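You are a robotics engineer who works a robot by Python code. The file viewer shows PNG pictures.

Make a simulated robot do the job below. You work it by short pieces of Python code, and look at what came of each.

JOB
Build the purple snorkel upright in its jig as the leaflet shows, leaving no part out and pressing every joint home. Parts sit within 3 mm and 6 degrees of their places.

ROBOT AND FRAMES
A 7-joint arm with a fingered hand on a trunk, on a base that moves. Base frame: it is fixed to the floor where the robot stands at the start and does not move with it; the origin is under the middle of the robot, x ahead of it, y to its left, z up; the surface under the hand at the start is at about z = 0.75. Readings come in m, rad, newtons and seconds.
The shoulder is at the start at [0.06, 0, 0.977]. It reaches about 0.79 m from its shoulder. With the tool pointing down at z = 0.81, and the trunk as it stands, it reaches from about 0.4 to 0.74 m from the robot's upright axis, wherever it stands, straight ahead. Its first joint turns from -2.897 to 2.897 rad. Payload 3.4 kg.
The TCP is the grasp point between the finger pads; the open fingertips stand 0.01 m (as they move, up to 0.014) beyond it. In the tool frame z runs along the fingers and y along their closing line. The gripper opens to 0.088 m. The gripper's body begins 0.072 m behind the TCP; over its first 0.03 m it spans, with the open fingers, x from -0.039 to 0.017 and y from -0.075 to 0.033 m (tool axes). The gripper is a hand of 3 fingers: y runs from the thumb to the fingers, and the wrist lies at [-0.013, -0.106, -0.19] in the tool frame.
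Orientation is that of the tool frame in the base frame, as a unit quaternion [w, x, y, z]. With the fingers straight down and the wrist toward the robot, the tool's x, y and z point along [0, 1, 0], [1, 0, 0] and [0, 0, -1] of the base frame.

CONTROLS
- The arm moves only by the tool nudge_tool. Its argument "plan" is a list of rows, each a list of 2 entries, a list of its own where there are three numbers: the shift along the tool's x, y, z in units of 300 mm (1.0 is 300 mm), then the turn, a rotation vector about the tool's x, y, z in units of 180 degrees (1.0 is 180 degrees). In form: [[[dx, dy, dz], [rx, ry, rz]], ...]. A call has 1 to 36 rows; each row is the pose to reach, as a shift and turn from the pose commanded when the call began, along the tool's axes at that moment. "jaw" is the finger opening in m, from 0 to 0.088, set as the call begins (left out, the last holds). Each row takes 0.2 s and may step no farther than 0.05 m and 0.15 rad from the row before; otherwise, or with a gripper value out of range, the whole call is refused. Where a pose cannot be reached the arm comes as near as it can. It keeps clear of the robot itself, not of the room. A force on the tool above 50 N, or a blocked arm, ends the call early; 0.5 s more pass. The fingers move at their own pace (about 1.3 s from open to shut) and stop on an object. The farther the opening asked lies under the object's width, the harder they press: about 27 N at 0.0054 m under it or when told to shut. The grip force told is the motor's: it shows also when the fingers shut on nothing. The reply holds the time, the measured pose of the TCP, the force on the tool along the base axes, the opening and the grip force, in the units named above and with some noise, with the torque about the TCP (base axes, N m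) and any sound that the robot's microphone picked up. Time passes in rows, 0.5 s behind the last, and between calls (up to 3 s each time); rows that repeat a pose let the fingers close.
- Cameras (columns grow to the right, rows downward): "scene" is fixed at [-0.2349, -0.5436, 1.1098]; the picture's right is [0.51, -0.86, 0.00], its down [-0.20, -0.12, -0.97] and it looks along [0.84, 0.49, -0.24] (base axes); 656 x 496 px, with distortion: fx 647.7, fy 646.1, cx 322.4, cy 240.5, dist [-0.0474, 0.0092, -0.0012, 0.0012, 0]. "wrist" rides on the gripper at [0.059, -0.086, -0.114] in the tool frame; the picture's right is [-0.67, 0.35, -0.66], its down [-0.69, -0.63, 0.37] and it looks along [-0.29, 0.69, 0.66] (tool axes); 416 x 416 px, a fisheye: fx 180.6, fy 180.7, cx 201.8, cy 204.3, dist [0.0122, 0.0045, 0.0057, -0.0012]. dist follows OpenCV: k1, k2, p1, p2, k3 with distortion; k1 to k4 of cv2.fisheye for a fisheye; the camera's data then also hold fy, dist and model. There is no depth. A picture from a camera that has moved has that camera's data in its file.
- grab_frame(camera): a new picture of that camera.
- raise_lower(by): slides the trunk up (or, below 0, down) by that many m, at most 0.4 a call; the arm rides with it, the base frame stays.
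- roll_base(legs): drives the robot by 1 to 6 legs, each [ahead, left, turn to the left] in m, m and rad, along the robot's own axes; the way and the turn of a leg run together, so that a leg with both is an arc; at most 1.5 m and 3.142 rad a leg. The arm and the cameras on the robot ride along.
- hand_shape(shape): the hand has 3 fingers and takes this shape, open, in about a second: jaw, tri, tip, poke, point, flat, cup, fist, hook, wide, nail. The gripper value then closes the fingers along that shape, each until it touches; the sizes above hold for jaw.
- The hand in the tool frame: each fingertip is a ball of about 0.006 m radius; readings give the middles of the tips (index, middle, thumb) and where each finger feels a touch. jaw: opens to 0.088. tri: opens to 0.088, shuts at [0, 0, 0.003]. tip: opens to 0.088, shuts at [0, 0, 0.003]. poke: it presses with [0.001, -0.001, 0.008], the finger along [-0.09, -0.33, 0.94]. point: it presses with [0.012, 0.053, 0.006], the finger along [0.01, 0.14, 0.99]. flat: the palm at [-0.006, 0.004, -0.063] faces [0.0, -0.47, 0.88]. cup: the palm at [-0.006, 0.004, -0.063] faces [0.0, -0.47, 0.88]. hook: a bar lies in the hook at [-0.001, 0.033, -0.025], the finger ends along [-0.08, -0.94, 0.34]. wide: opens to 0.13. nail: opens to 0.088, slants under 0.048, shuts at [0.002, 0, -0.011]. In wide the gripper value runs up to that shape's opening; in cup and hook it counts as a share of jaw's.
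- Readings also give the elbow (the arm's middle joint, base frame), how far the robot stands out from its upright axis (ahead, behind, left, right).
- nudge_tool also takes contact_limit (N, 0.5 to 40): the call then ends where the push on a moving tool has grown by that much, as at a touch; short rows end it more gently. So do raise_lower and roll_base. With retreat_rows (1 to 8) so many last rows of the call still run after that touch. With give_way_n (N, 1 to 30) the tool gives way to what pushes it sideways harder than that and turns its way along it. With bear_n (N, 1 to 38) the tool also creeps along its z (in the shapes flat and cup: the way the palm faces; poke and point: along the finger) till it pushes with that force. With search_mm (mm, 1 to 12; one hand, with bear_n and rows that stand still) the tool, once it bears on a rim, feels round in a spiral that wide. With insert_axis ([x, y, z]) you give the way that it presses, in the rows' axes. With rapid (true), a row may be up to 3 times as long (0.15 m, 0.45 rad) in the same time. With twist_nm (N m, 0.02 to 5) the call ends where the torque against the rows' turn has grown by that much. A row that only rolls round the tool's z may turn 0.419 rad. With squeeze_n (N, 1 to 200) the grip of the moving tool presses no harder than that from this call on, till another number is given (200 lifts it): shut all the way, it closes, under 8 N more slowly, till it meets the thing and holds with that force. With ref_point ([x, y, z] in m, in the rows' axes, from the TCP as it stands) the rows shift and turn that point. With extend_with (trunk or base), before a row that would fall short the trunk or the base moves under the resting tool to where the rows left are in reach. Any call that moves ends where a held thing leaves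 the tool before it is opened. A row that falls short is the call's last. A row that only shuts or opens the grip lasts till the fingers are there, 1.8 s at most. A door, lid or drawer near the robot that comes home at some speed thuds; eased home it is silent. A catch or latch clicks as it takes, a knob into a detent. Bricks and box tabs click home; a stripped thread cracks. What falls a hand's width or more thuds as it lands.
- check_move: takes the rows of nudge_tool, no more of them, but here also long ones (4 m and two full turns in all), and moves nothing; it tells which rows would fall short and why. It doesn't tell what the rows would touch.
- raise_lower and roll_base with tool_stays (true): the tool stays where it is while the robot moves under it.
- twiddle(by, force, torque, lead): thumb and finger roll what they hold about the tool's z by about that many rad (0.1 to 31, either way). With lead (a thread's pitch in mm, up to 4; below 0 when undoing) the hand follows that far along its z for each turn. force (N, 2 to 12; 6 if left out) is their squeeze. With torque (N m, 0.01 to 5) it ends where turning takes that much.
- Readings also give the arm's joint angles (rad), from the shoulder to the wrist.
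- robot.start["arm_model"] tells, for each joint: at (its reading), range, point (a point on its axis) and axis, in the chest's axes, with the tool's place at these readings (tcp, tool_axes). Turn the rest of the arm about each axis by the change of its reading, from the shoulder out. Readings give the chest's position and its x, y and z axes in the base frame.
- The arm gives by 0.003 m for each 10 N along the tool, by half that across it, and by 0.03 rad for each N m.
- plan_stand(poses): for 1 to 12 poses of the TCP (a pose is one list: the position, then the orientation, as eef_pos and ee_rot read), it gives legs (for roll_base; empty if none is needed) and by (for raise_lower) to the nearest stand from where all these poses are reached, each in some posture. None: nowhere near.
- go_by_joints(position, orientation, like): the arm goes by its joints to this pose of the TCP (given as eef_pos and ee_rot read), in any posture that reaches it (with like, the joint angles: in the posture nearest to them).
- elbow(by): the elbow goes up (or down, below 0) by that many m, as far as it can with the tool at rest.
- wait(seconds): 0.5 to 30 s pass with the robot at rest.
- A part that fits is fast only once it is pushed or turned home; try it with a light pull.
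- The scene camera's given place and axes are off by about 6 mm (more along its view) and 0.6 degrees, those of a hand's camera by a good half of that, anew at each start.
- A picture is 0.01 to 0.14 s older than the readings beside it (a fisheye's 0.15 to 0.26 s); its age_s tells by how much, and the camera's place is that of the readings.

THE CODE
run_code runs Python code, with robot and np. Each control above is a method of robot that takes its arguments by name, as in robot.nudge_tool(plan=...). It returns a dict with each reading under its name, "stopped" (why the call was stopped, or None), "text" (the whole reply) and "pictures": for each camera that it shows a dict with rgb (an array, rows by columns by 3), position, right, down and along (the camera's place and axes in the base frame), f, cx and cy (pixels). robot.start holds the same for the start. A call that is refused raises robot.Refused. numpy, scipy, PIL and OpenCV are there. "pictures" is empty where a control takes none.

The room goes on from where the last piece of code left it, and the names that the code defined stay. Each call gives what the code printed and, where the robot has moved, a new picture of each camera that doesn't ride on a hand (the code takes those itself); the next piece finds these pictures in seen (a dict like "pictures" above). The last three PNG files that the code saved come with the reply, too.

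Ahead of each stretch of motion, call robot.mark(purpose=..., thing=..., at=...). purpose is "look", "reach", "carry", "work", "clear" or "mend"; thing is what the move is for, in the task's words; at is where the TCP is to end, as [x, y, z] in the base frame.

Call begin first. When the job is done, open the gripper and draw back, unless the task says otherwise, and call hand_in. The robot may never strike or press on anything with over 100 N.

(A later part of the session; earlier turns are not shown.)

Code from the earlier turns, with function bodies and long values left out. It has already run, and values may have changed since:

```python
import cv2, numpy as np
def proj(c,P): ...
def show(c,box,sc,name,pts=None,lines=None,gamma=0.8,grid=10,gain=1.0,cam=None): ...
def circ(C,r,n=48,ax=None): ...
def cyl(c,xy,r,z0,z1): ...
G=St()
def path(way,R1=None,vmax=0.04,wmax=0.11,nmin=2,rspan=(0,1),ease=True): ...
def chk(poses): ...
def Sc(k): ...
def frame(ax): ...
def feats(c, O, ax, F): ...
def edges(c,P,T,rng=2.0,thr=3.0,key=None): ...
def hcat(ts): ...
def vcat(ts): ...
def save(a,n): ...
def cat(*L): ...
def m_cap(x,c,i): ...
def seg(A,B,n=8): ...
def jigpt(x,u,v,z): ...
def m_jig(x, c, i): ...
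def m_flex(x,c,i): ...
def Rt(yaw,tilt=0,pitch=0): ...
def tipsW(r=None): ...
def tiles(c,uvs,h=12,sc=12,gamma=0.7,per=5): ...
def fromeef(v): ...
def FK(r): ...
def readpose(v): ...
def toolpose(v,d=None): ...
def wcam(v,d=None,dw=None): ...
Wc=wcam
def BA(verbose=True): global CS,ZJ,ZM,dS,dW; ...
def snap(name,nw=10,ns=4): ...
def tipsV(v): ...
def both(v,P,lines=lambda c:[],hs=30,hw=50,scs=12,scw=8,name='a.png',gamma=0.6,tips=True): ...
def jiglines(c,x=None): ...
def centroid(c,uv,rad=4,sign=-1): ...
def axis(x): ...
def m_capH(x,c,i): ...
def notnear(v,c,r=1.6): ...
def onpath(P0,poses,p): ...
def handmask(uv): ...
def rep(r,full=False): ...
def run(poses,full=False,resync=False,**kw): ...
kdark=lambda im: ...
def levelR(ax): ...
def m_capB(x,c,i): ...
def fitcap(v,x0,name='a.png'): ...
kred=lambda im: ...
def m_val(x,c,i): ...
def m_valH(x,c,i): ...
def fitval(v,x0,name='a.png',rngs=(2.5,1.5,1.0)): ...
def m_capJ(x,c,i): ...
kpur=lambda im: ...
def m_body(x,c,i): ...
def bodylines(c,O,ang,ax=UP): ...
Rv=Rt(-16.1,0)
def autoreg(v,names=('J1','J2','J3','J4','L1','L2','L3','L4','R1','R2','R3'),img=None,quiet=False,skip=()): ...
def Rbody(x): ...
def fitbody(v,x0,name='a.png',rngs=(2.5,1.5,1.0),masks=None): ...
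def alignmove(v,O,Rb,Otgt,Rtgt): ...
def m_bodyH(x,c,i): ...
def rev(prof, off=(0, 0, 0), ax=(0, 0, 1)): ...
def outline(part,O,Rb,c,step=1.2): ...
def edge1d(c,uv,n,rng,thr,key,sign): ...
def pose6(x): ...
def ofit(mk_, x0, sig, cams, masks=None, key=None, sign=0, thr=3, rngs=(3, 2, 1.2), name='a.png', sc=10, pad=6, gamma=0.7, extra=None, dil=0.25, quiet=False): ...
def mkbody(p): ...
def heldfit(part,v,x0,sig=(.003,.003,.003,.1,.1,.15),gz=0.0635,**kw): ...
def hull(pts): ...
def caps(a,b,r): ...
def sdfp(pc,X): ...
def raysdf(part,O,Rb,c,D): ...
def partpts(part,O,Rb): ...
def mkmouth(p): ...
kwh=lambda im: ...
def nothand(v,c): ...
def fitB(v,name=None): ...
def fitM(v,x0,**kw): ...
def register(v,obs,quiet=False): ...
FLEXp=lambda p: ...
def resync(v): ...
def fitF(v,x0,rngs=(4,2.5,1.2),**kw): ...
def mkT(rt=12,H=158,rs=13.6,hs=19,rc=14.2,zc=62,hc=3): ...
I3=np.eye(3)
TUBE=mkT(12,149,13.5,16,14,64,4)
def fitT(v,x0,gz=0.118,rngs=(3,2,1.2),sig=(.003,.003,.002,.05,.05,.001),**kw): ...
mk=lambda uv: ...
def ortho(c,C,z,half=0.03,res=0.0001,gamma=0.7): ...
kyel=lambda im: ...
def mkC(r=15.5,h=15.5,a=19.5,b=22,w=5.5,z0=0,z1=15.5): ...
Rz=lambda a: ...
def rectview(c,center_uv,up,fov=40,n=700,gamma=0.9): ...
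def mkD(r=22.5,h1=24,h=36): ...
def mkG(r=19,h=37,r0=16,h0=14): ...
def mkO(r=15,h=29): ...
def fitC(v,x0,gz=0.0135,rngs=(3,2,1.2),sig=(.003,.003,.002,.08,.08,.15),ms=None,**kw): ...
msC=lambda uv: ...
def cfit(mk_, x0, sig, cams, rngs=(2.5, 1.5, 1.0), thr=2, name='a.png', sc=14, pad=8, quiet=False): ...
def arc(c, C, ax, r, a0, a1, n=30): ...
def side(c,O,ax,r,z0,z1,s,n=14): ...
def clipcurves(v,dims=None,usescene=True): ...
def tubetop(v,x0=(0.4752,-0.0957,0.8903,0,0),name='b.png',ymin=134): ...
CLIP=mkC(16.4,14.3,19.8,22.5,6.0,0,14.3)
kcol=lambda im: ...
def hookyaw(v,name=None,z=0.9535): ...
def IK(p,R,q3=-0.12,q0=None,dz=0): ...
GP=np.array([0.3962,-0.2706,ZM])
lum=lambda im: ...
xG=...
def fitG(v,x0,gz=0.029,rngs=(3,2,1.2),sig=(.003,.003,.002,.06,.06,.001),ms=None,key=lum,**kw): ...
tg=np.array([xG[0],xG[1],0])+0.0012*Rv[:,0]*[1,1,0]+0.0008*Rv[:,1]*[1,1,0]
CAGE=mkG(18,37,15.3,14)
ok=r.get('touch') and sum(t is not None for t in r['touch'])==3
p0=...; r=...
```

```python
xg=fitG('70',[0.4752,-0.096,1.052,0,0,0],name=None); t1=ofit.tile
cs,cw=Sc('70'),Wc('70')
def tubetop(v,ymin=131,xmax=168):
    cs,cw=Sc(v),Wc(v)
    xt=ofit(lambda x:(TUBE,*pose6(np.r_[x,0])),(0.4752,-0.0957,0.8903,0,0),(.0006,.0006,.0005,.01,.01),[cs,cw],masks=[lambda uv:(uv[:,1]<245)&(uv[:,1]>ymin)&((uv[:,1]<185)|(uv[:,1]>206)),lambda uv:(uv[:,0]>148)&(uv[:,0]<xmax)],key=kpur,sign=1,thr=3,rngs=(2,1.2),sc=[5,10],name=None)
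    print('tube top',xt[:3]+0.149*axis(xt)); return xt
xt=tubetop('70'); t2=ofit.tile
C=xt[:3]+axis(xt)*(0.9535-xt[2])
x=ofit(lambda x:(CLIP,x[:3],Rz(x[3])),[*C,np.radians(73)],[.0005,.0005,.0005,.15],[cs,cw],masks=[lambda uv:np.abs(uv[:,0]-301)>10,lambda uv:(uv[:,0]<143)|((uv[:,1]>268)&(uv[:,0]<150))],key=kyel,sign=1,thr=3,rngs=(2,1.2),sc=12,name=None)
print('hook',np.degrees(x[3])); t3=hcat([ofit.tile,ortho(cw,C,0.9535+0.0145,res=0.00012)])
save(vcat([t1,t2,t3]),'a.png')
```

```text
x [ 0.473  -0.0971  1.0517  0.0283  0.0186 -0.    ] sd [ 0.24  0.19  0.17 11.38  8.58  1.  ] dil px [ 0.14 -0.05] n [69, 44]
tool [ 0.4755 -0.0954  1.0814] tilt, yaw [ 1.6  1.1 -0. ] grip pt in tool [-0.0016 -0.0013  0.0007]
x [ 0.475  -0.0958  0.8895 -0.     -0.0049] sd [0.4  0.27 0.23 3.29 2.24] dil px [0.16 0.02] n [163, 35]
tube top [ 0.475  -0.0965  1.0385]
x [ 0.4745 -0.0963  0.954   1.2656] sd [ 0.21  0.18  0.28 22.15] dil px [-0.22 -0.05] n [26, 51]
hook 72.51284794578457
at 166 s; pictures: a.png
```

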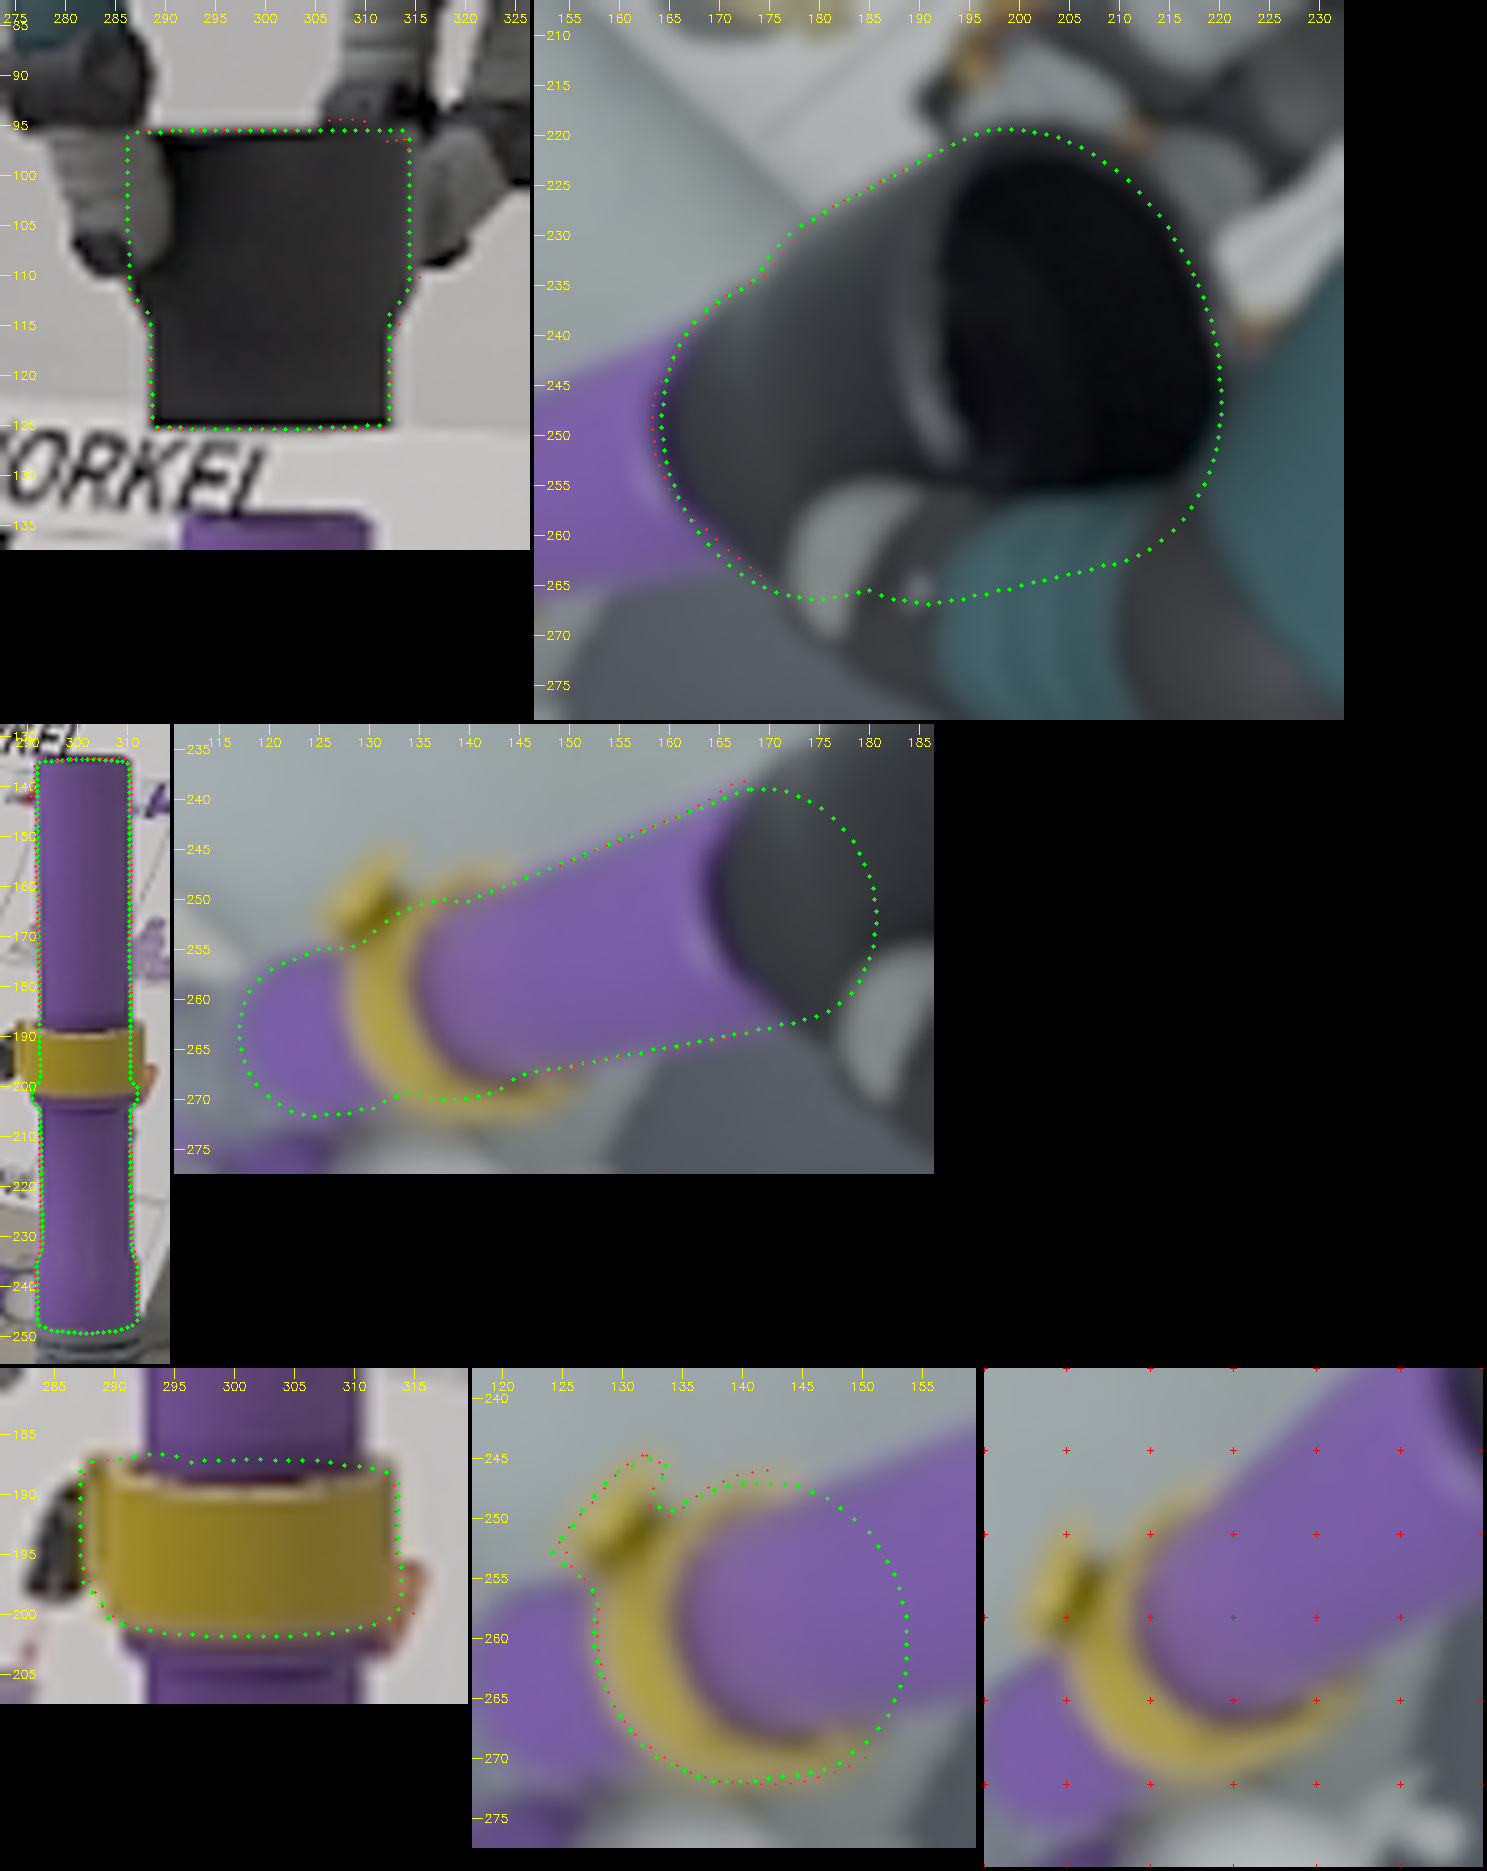

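View /workdir/runs/start0/a.png

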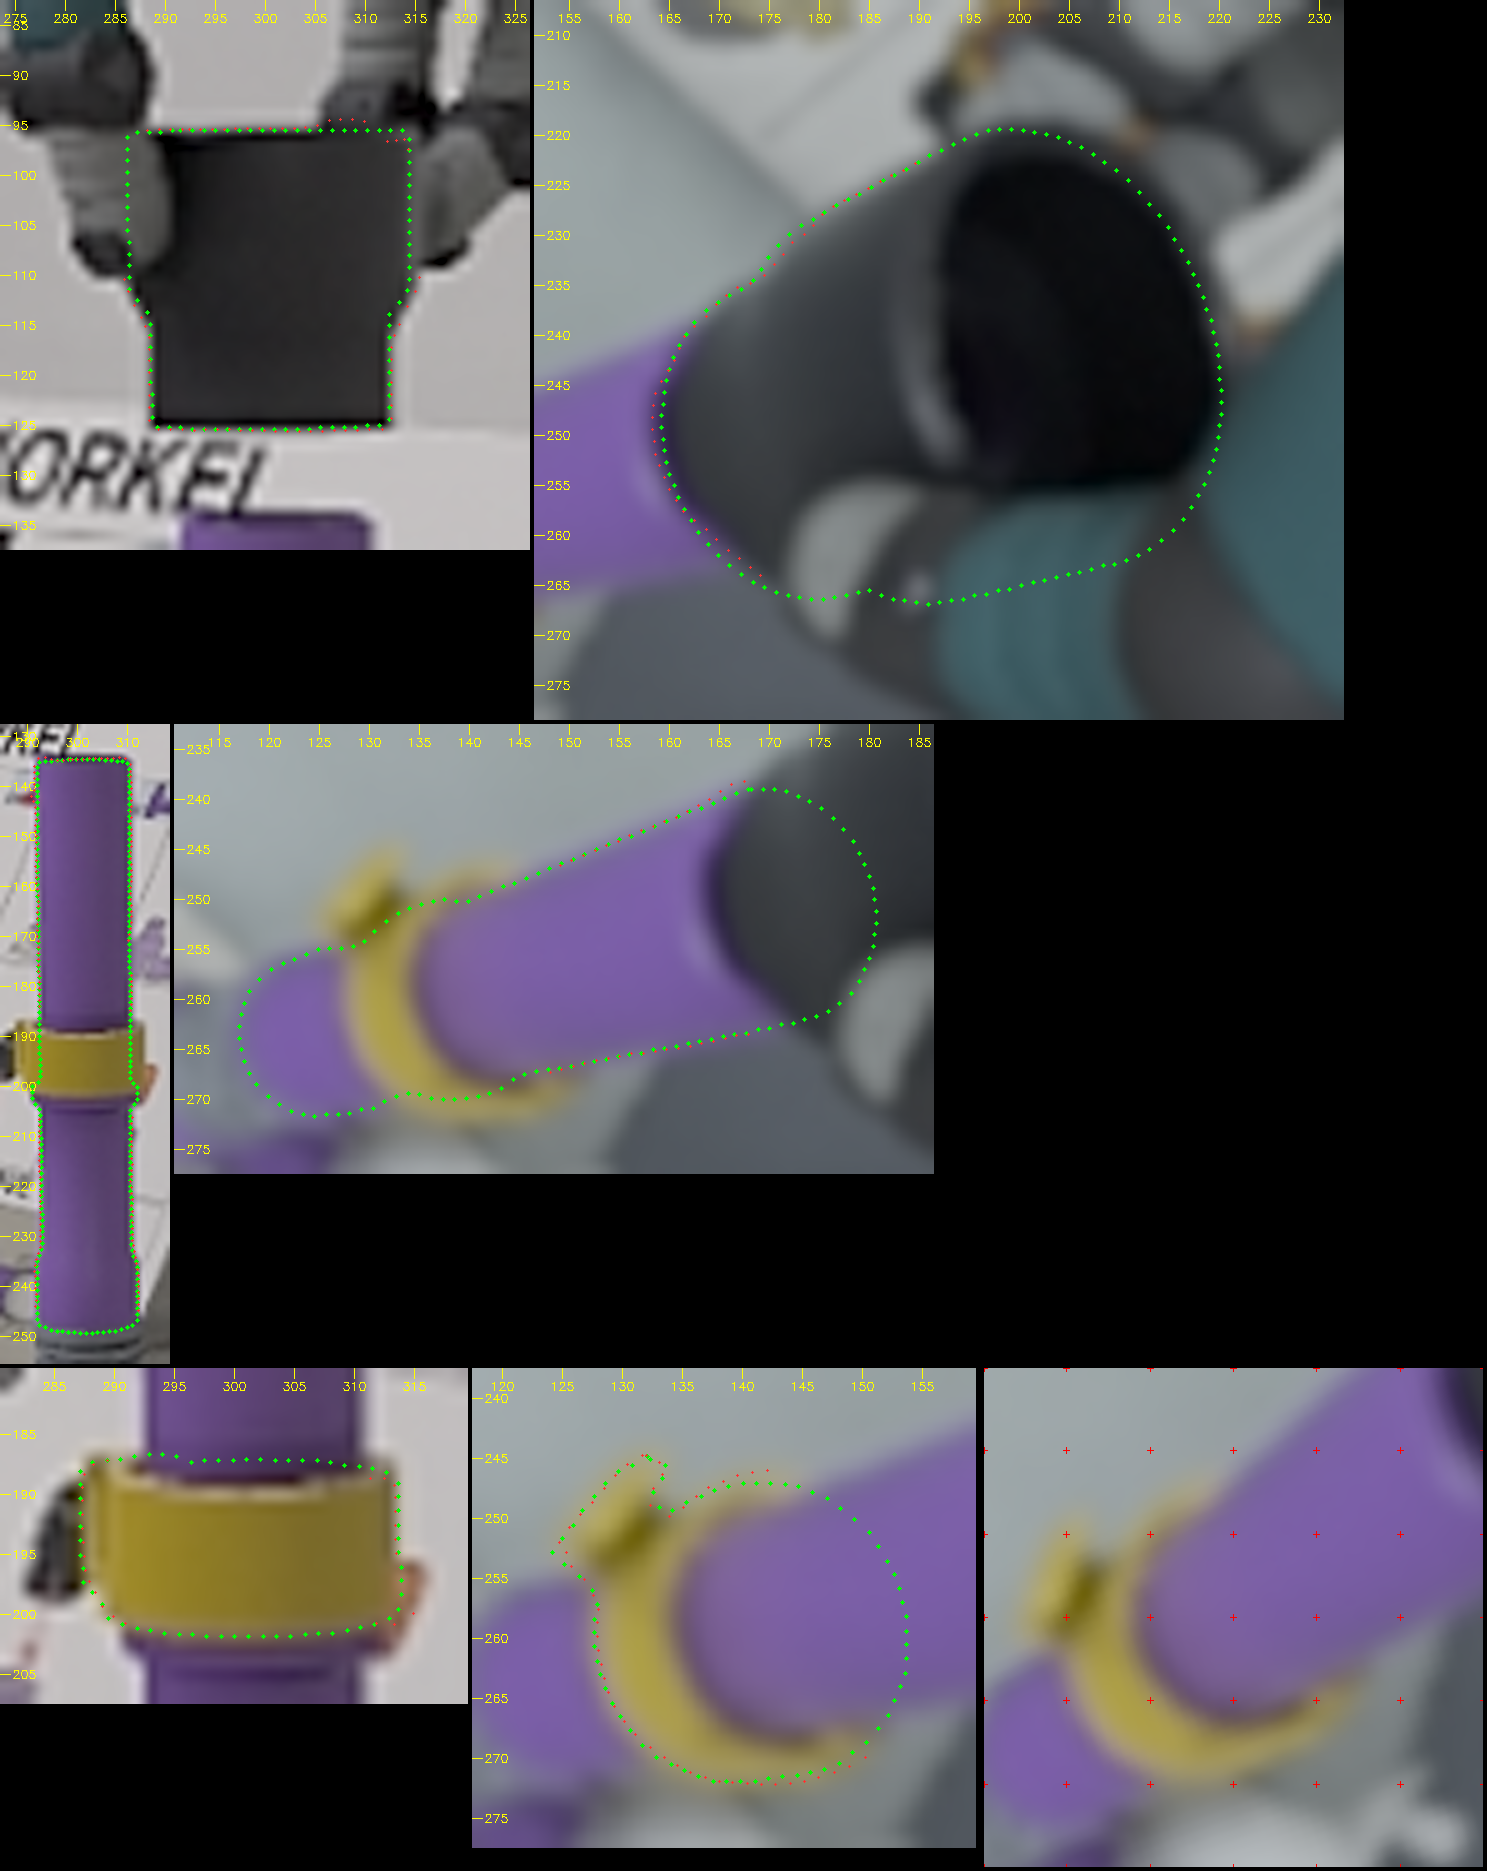

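```python
def cagecurves(v,dims=None,scene=True):
    cams=[Sc(v),Wc(v)]; ms=[notnear(v,cams[0],1.15),notnear(v,cams[1],1.15)]
    def mk_(x,i):
        c=cams[i]; O=x[:3]; ax=axis(x); ri,r0s,r0w,r1w=(x[5:9] if dims is None else dims); T=O+0.037*ax; m=ms[i]
        if i==0:
            L=[(side(c,O,ax,r0s,0.002,0.012,s),lum,-1,m,O+0.007*ax) for s in(1,-1)]
            L+=[(arc(c,O,ax,0.0153,115,245),lum,-1,m,T)] if scene else []
            L+=[(arc(c,T,ax,0.018,-50,50),lum,-1,lambda uv:m(uv)&(uv[:,0]<proj(c,T)[0][0]+4),O)]
            return L
        mm=lambda uv:m(uv)&(uv[:,1]<253)
        return [(arc(c,T,ax,ri,0,359,60),lum,-1,lambda uv:(uv[:,1]<252),T),(side(c,O,ax,r1w,0.018,0.032,1),lum,-1,mm,T),(side(c,O,ax,r1w,0.018,0.032,-1),lum,-1,mm,T),(side(c,O,ax,r0w,0.002,0.011,1),lum,-1,mm,O),(side(c,O,ax,r0w,0.002,0.011,-1),lum,-1,mm,O)]
    return mk_,cams
mk_,cams=cagecurves('69')
xk=cfit(mk_,[0.3963,-0.2706,ZM,0,0,0.0155,0.0153,0.0153,0.018],[.001,.001,.0003,1e-3,1e-3,.001,.001,.001,.001],cams,name=None,sc=10); t1=cfit.tile; dimsG=xk[5:9]
mk_,cams=cagecurves('70',dimsG)
xg=cfit(mk_,[0.4738,-0.0968,1.052,0,0],[.003,.003,.002,.04,.04],cams,name=None,sc=10); print(np.degrees(xg[3:5]))
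save(vcat([t1,cfit.tile]),'a.png')
```

```text
x [ 0.3959 -0.271   0.7548 -0.     -0.0004  0.0155  0.0154  0.0161  0.0181] sd [0.16 0.09 0.11 0.99 1.13 0.11 0.09 0.24 0.17] n [(0, 13), (0, 14), (0, 30), (0, 19), (1, 35), (1, 13), (1, 0), (1, 12), (1, 0)]
x [ 0.4733 -0.0967  1.0518  0.0367 -0.0224] sd [0.17 0.12 0.09 5.78 4.66] n [(0, 14), (0, 14), (0, 30), (0, 20), (1, 24), (1, 13), (1, 0), (1, 8), (1, 0)]
[ 2.1044 -1.2814]
at 166 s; pictures: a.png
```

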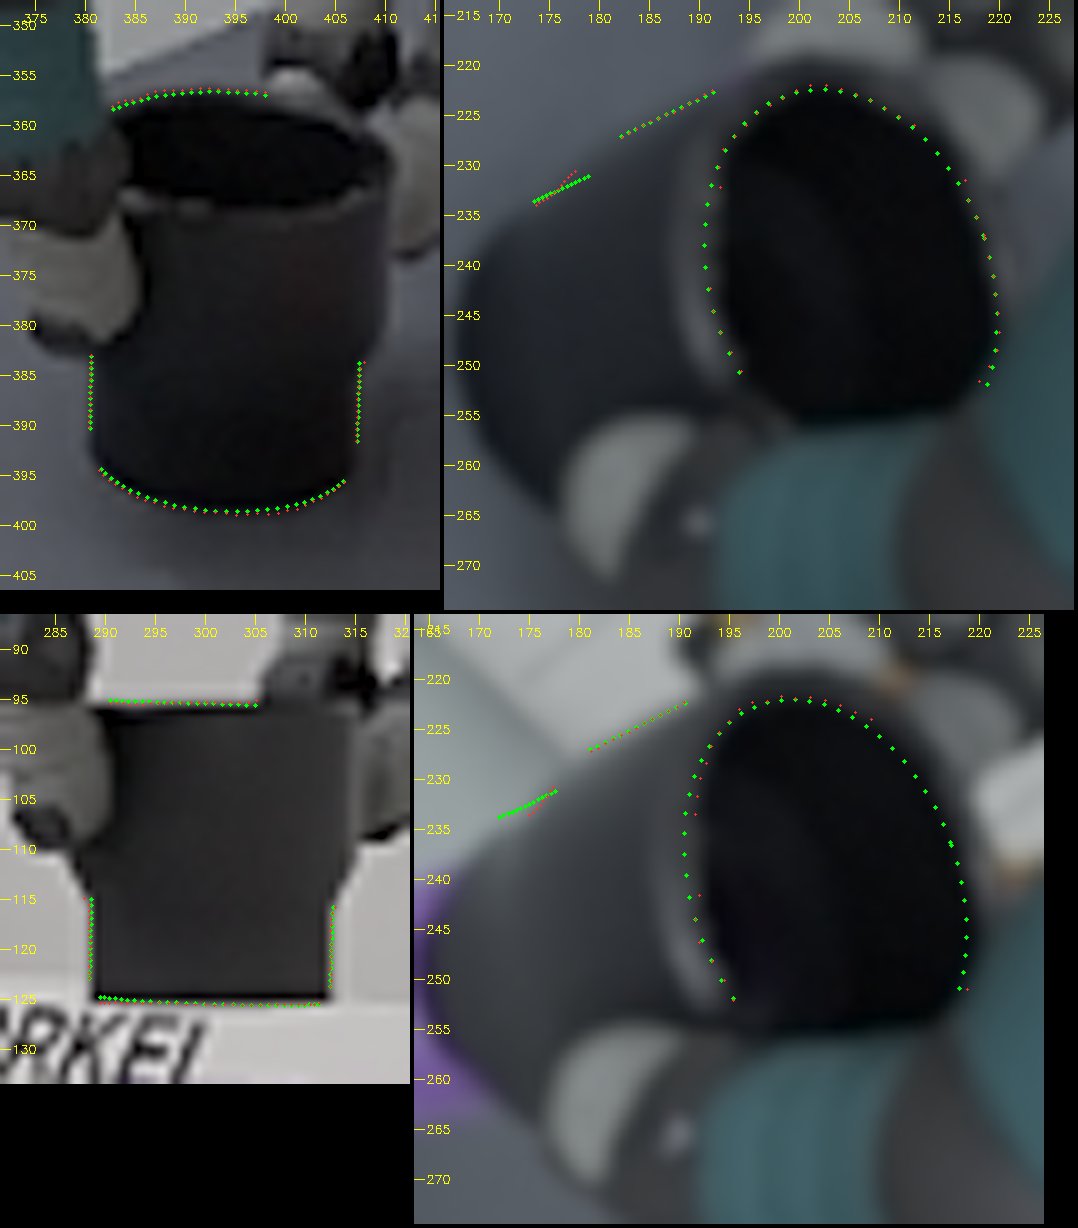

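```python
p0=G.p.copy()
r=run(path([p0+[0.0016,0.0004,-0.0108]],vmax=0.005),contact_limit=3)
snap('71'); autoreg('71',skip=('L4',))
xt=tubetop('71',ymin=137,xmax=166); t2=ofit.tile
xg=fitG('71',[0.475,-0.0962,1.041,0,0,0],sig=(.003,.003,.002,.008,.008,.001),name=None,ms=lambda uv:uv[:,1]<131); t1=ofit.tile
save(vcat([t1,both('71',np.array([0.475,-0.0956,1.04]),hs=22,hw=35,scs=14,scw=9,name=None,tips=False)]),'a.png')
```

```text
t 167.6 | pos [0.4782, -0.0937, 1.0712] err mm [ 0.4  0.4 -1. ] rot err deg [-0.  0.  0.]
   ft_force: [-0.1, 0.1, -0.5] | moment: [-0.05, -0.03, 0.02] | gripper_width: 0.0306 | grasp_force: 11.3 | fingertips: [[0.006, 0.0206, 0.0042], [-0.0089, 0.0208, 0.0035], [0.0004, -0.0228, 0.0024]] | touch: [[0.004, 0.0169, 0.0039], [-0.008, 0.0172, 0.0023], [-0.0002, -0.0186, 0.0017]] | joint angles: [0.251, -0.037, 0.01, 1.421, -0.028, 1.115, 0.044]
reg 71 d mm [-0.5 -0.4  0.8] deg [-0.05  0.04 -0.04] {'J1': (-0.5, -0.0), 'J2': (0.2, 0.3), 'J4': (0.1, -0.3), 'L1': (0.2, -0.1), 'R1': (-0.0, 0.2)}
x [ 0.4742 -0.0963  0.8903  0.0044 -0.0024] sd [0.59 0.38 0.42 5.34 3.5 ] dil px [0.15 0.02] n [144, 31]
tube top [ 0.4748 -0.0966  1.0393]
x [ 0.4761 -0.0958  1.0408  0.0536 -0.0001  0.    ] sd [ 0.18  0.2   0.25 10.8   6.01  1.  ] dil px [ 0.29 -0.67] n [48, 29]
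tool [ 0.4779 -0.0941  1.0713] tilt, yaw [ 3.1 -0.   0. ] grip pt in tool [-0.0017  0.0002  0.0015]
at 168 s; pictures: scene, a.png
```

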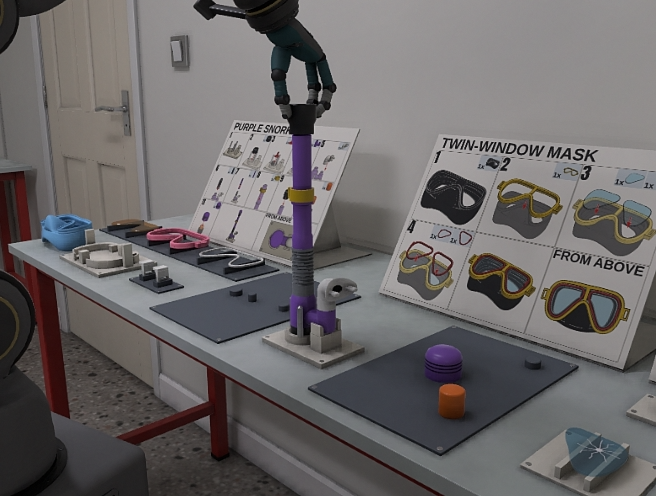

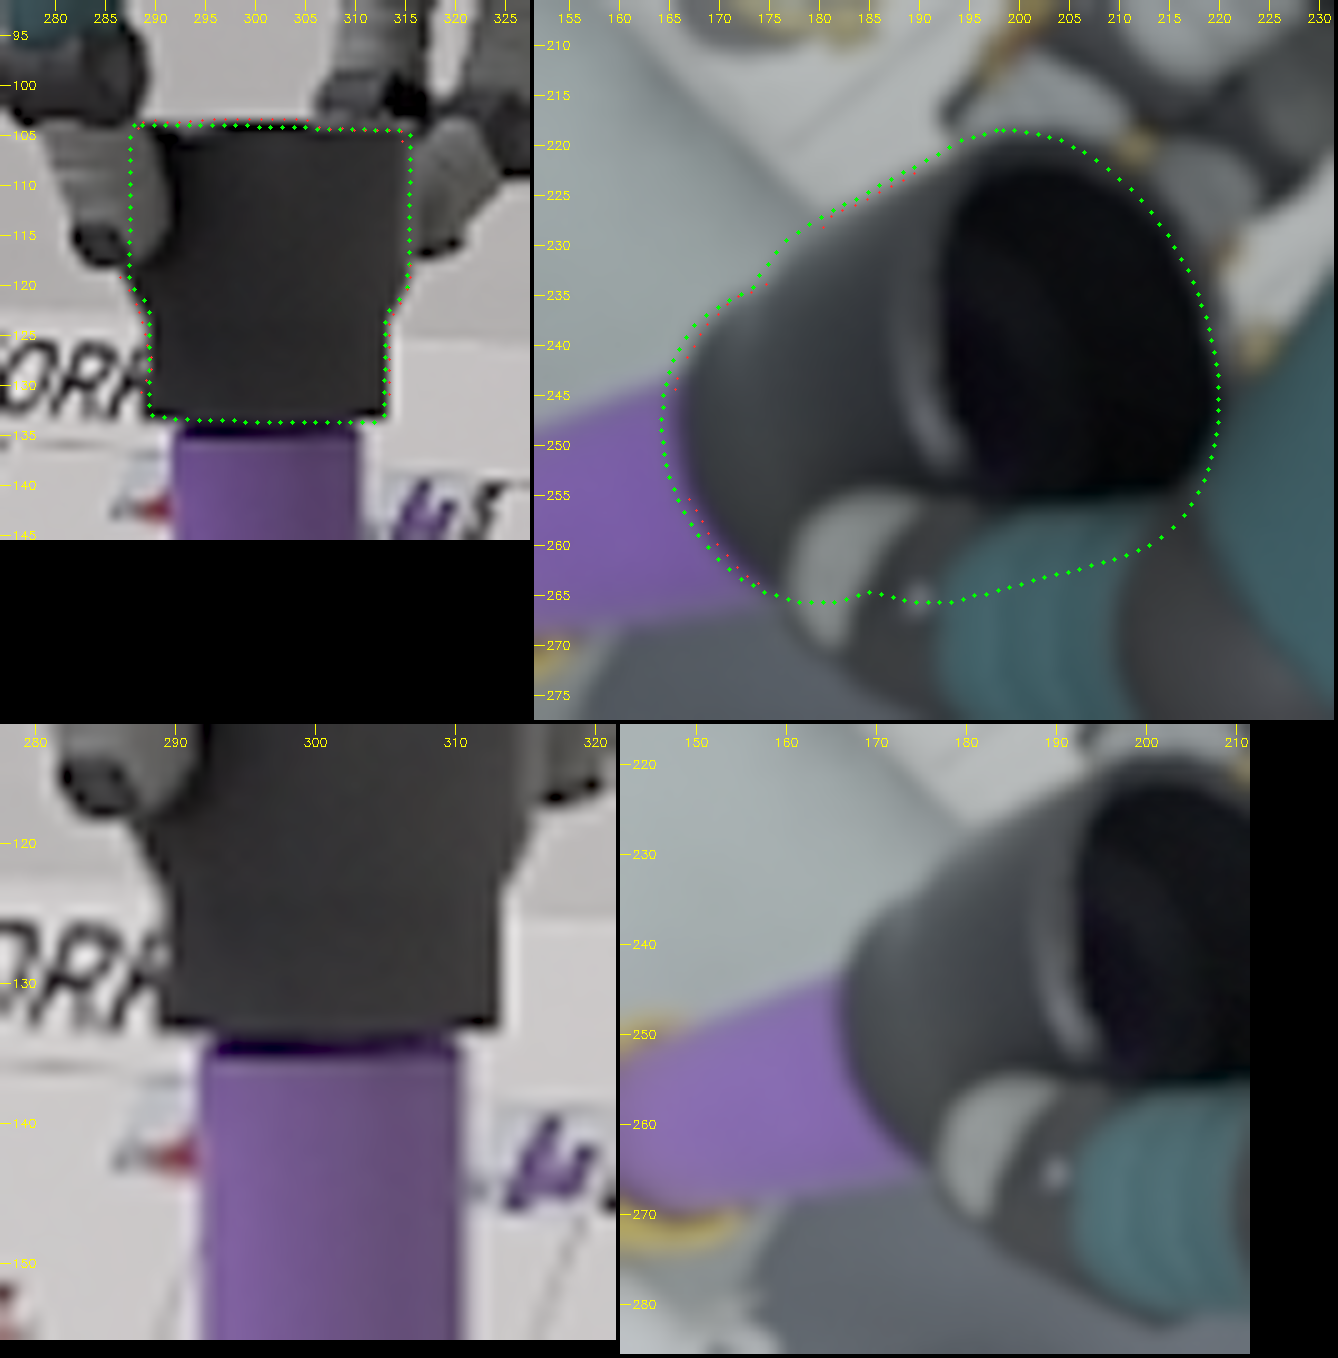

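```python
p0=G.p.copy(); d=np.array([-0.0010,-0.0005,0])
poses=[(p0+d+[0,0,-z],G.R) for z in (0.0003,0.0015,0.003,0.0045,0.006,0.008,0.010,0.012,0.014)]
r=run(poses,contact_limit=4)
snap('72'); autoreg('72',skip=('L4',)); print(toolpose('72')[0])
xt=tubetop('72',ymin=148,xmax=164)
both('72',np.array([0.475,-0.0956,1.04]),hs=30,hw=40,scs=12,scw=9,tips=False)
```

```text
t 169.8 | pos [0.4772, -0.0941, 1.0575] err mm [ 0.4  0.5 -0.7] rot err deg [-0.  0.  0.]
   ft_force: [0.3, 0.4, 0.3] | moment: [0.02, -0.04, -0.01] | gripper_width: 0.0309 | grasp_force: 10.6 | fingertips: [[0.0052, 0.0203, 0.0033], [-0.0101, 0.0213, 0.0029], [0.0004, -0.0228, 0.0024]] | touch: [[0.0029, 0.0165, 0.0028], [-0.0081, 0.018, 0.0027], [0.0001, -0.0194, 0.0014]] | joint angles: [0.251, -0.056, 0.009, 1.487, -0.026, 1.068, 0.042]
reg 72 d mm [-0.6  0.3  0.7] deg [ 0.01  0.04 -0.05] {'J1': (-0.4, -0.0), 'J2': (0.2, 0.1), 'J4': (0.2, -0.3), 'L1': (0.1, 0.0), 'R1': (-0.1, 0.3)}
[ 0.4768 -0.094   1.0574]
x [ 0.4747 -0.0959  0.8902 -0.0018 -0.0067] sd [0.52 0.34 0.45 5.33 3.53] dil px [0.14 0.06] n [128, 26]
tube top [ 0.4744 -0.0969  1.0392]
at 170 s; pictures: scene, a.png
```

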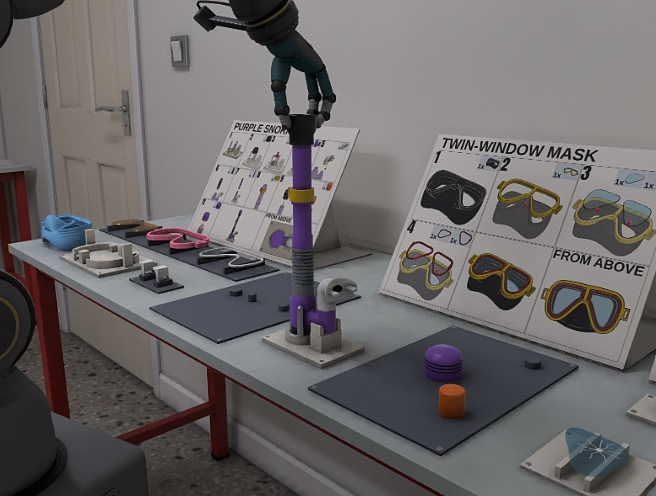

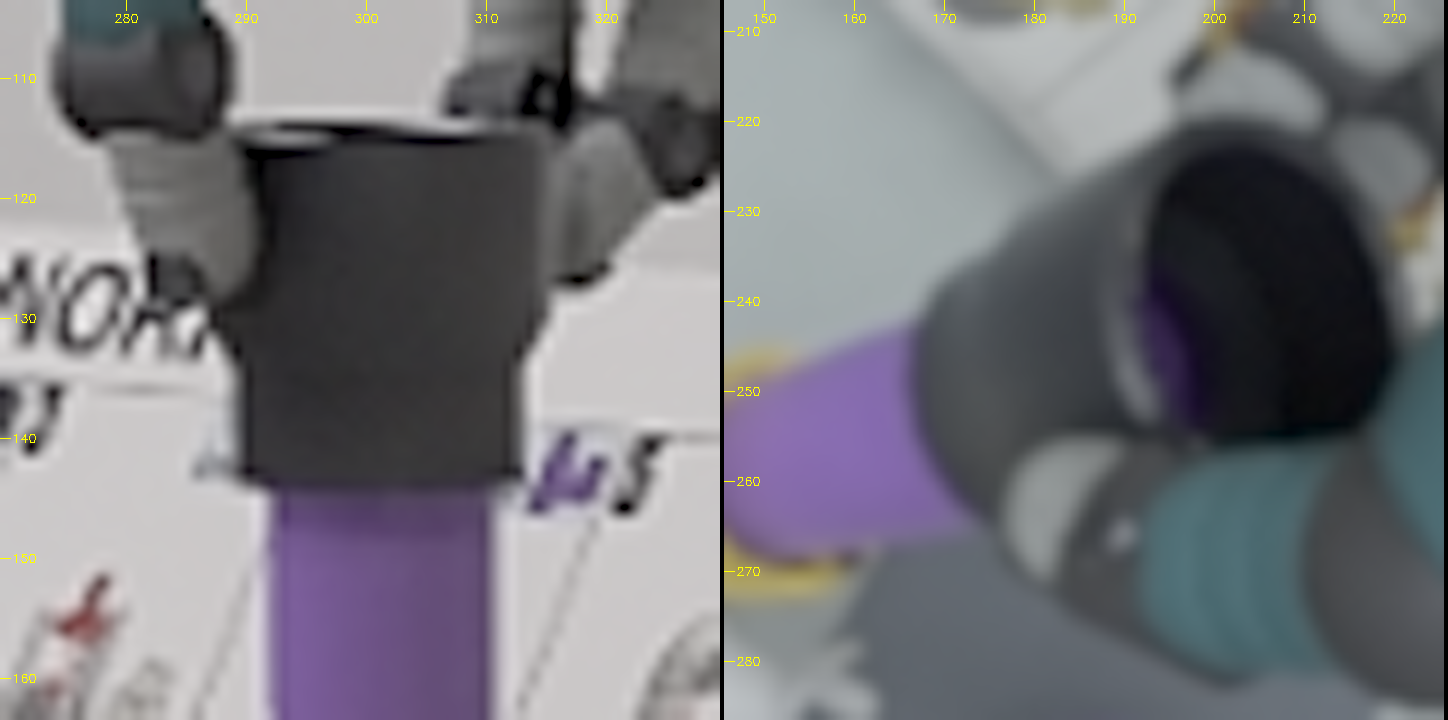

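```python
robot.mark(purpose='work',thing='black cage',at=[0.4768,-0.094,1.054])
p0=G.p.copy()
poses=[(p0+np.array([-0.0005,-0.0005,0])*min(1,(i+1)/8)+[0,0,-0.0013*(i+1)],G.R) for i in range(9)]
r=run(poses,contact_limit=19,squeeze_n=18)
snap('73'); autoreg('73',skip=('L4',)); print(toolpose('73')[0])
both('73',np.array([0.475,-0.0956,1.04]),hs=30,hw=40,scs=12,scw=9,tips=False)
```

```text
t 171.9 | pos [0.4755, -0.0946, 1.0532] err mm [-0.8  0.5  6.7] rot err deg [-0.32 -0.53  0.  ]
   ft_force: [0.8, 1.2, 16.8] | moment: [-0.02, -0.01, 0.03] | gripper_width: 0.0297 | grasp_force: 18.1 | fingertips: [[0.0036, 0.02, 0.0031], [-0.0087, 0.0203, 0.0026], [0.0004, -0.0228, 0.0024]] | touch: [[0.0031, 0.0168, 0.0026], [-0.0081, 0.0177, 0.0022], [-0.0005, -0.019, 0.002]] | joint angles: [0.251, -0.068, 0.007, 1.517, -0.026, 1.04, 0.042] | heard: snap
reg 73 d mm [-0.   0.1  0.5] deg [-0.01  0.01  0.  ] {'J1': (-0.4, -0.1), 'J4': (0.0, -0.2), 'L1': (0.2, 0.1), 'R1': (0.1, 0.3)}
[ 0.4751 -0.0937  1.0538]
at 172 s; pictures: scene, a.png
```

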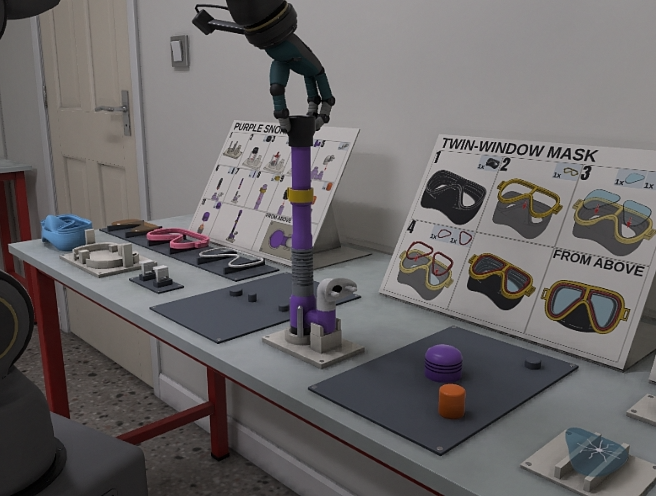

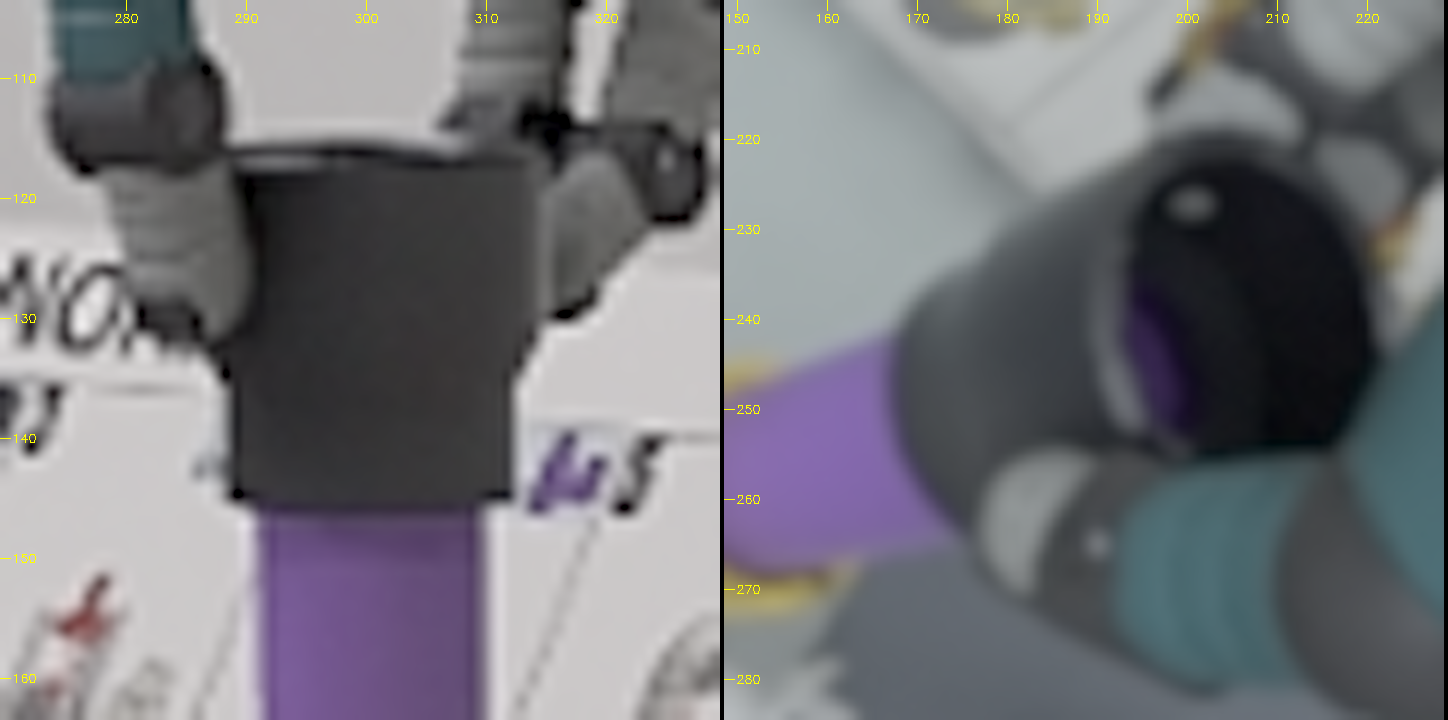

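```python
cs=Sc('73')
kor=lambda im:im[...,0]-im[...,2]
xO=ofit(lambda x:(mkO(*(x[2:]*1000)),np.array([x[0],x[1],ZM]),I3),[0.3835,-0.3448,.014,.029],[.004,.004,.002,.003],[cs,Wc('70'),Wc('73'),Wc('54')],key=kor,sign=1,thr=3,sc=10,rngs=(3,2,1.2),name=None); tO=ofit.tile
c=Wc('73'); xg=fitG('73',[0.4742,-0.0957,1.0255,0,0,0],sig=(.002,.002,.002,.003,.003,.001),name=None)
C=xg[:3]
a=show(c,(180,212,228,262),14,None,gamma=0.35)
b=show(c,(180,212,228,262),14,None,lines=[(circ(C+[0,0,0.037],0.0155),(0,255,0)),(circ(C+[0,0,0.017],0.0155),(255,255,0)),(circ(C+[0,0,0.017],0.009),(255,0,0))],gamma=0.35)
save(vcat([tO,hcat([a,b])]),'a.png')
```

```text
x [ 0.3823 -0.3468  0.0134  0.0278] sd [0.18 0.54 0.45 0.87] dil px [-0.   -0.05 -0.01 -0.01] n [0, 32, 28, 30]
x [ 0.4739 -0.096   1.0259  0.0007 -0.0005 -0.    ] sd [0.13 0.15 0.11 2.75 2.62 1.  ] dil px [ 0.22 -0.25] n [70, 41]
tool [ 0.4751 -0.0937  1.0538] tilt, yaw [ 0. -0. -0.] grip pt in tool [-0.0025 -0.0005 -0.001 ]
at 172 s; pictures: a.png
```

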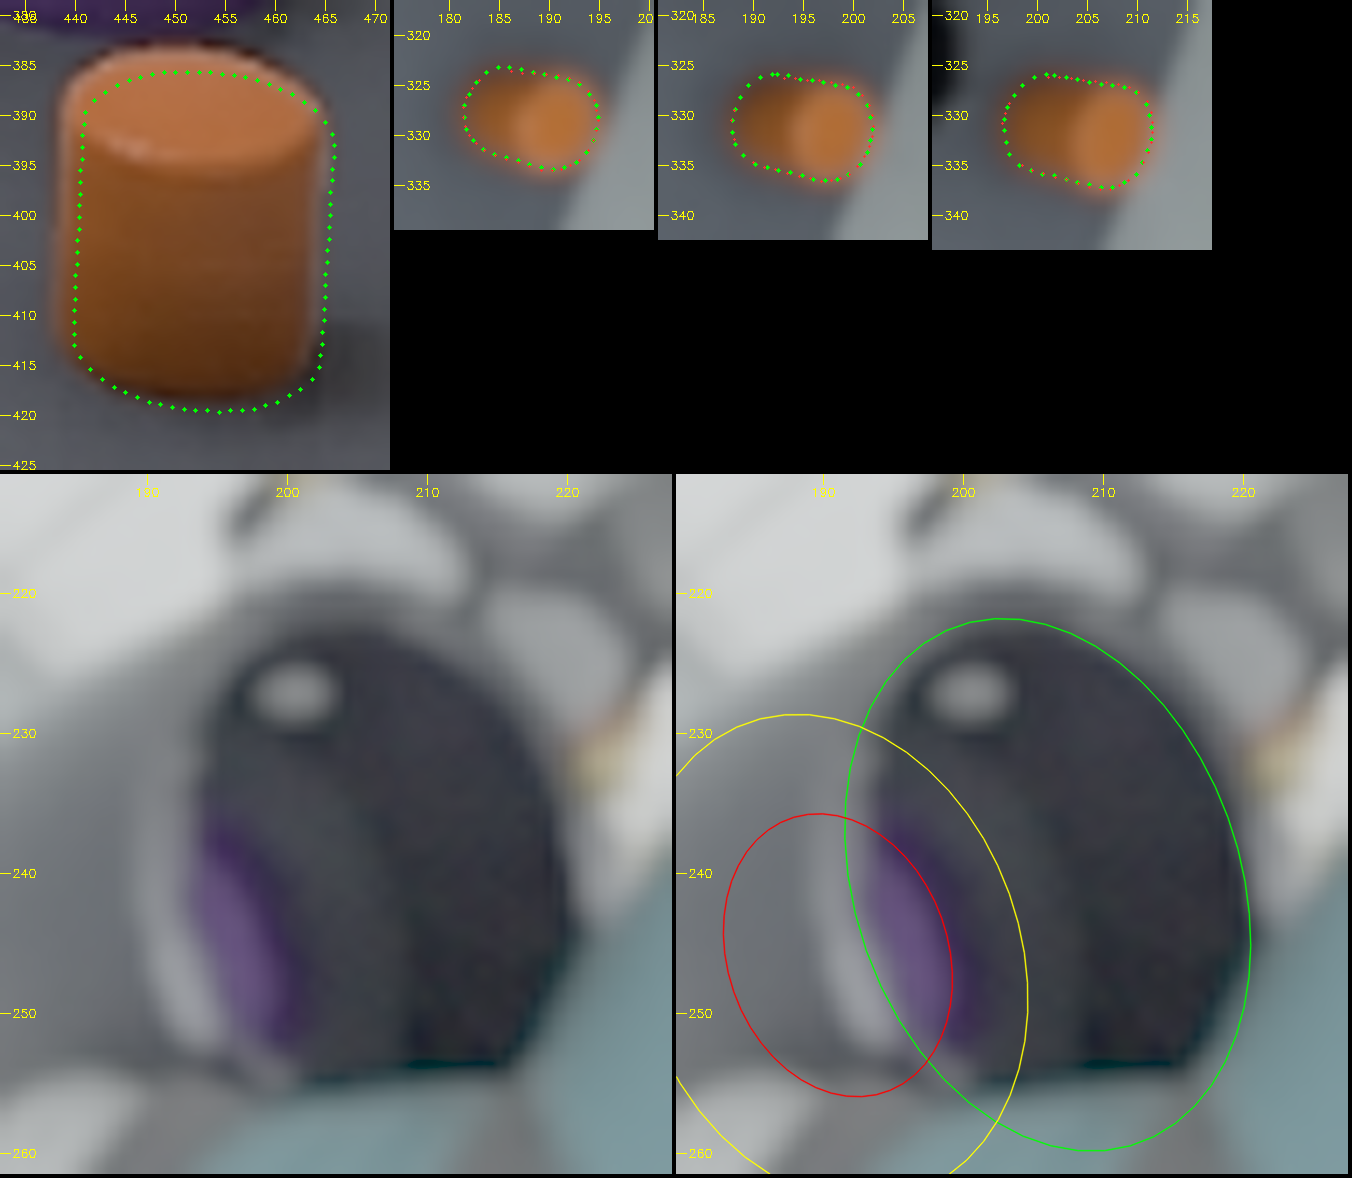

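```python
xO=ofit(lambda x:(mkO(*(x[2:]*1000)),np.array([x[0],x[1],ZM]),I3),[0.3850,-0.3435,.014,.029],[.004,.004,.002,.003],[cs],key=kor,sign=1,thr=3,sc=10,rngs=(3,2,1.2),name=None); t1=ofit.tile
T=[t1]
for v in('67','68','70','0'):
    c=Wc(v); u=proj(c,np.r_[xO[:2],0.77])[0]; T.append(show(c,(u[0]-20,u[1]-20,u[0]+20,u[1]+20),9,None,lines=cyl(c,xO[:2],xO[2],ZM,ZM+xO[3]),gamma=0.7))
save(hcat(T),'a.png')
```

```text
x [ 0.3842 -0.3444  0.0137  0.0287] sd [0.39 0.14 0.28 0.39] dil px [0.06] n [86]
at 172 s; pictures: a.png
```

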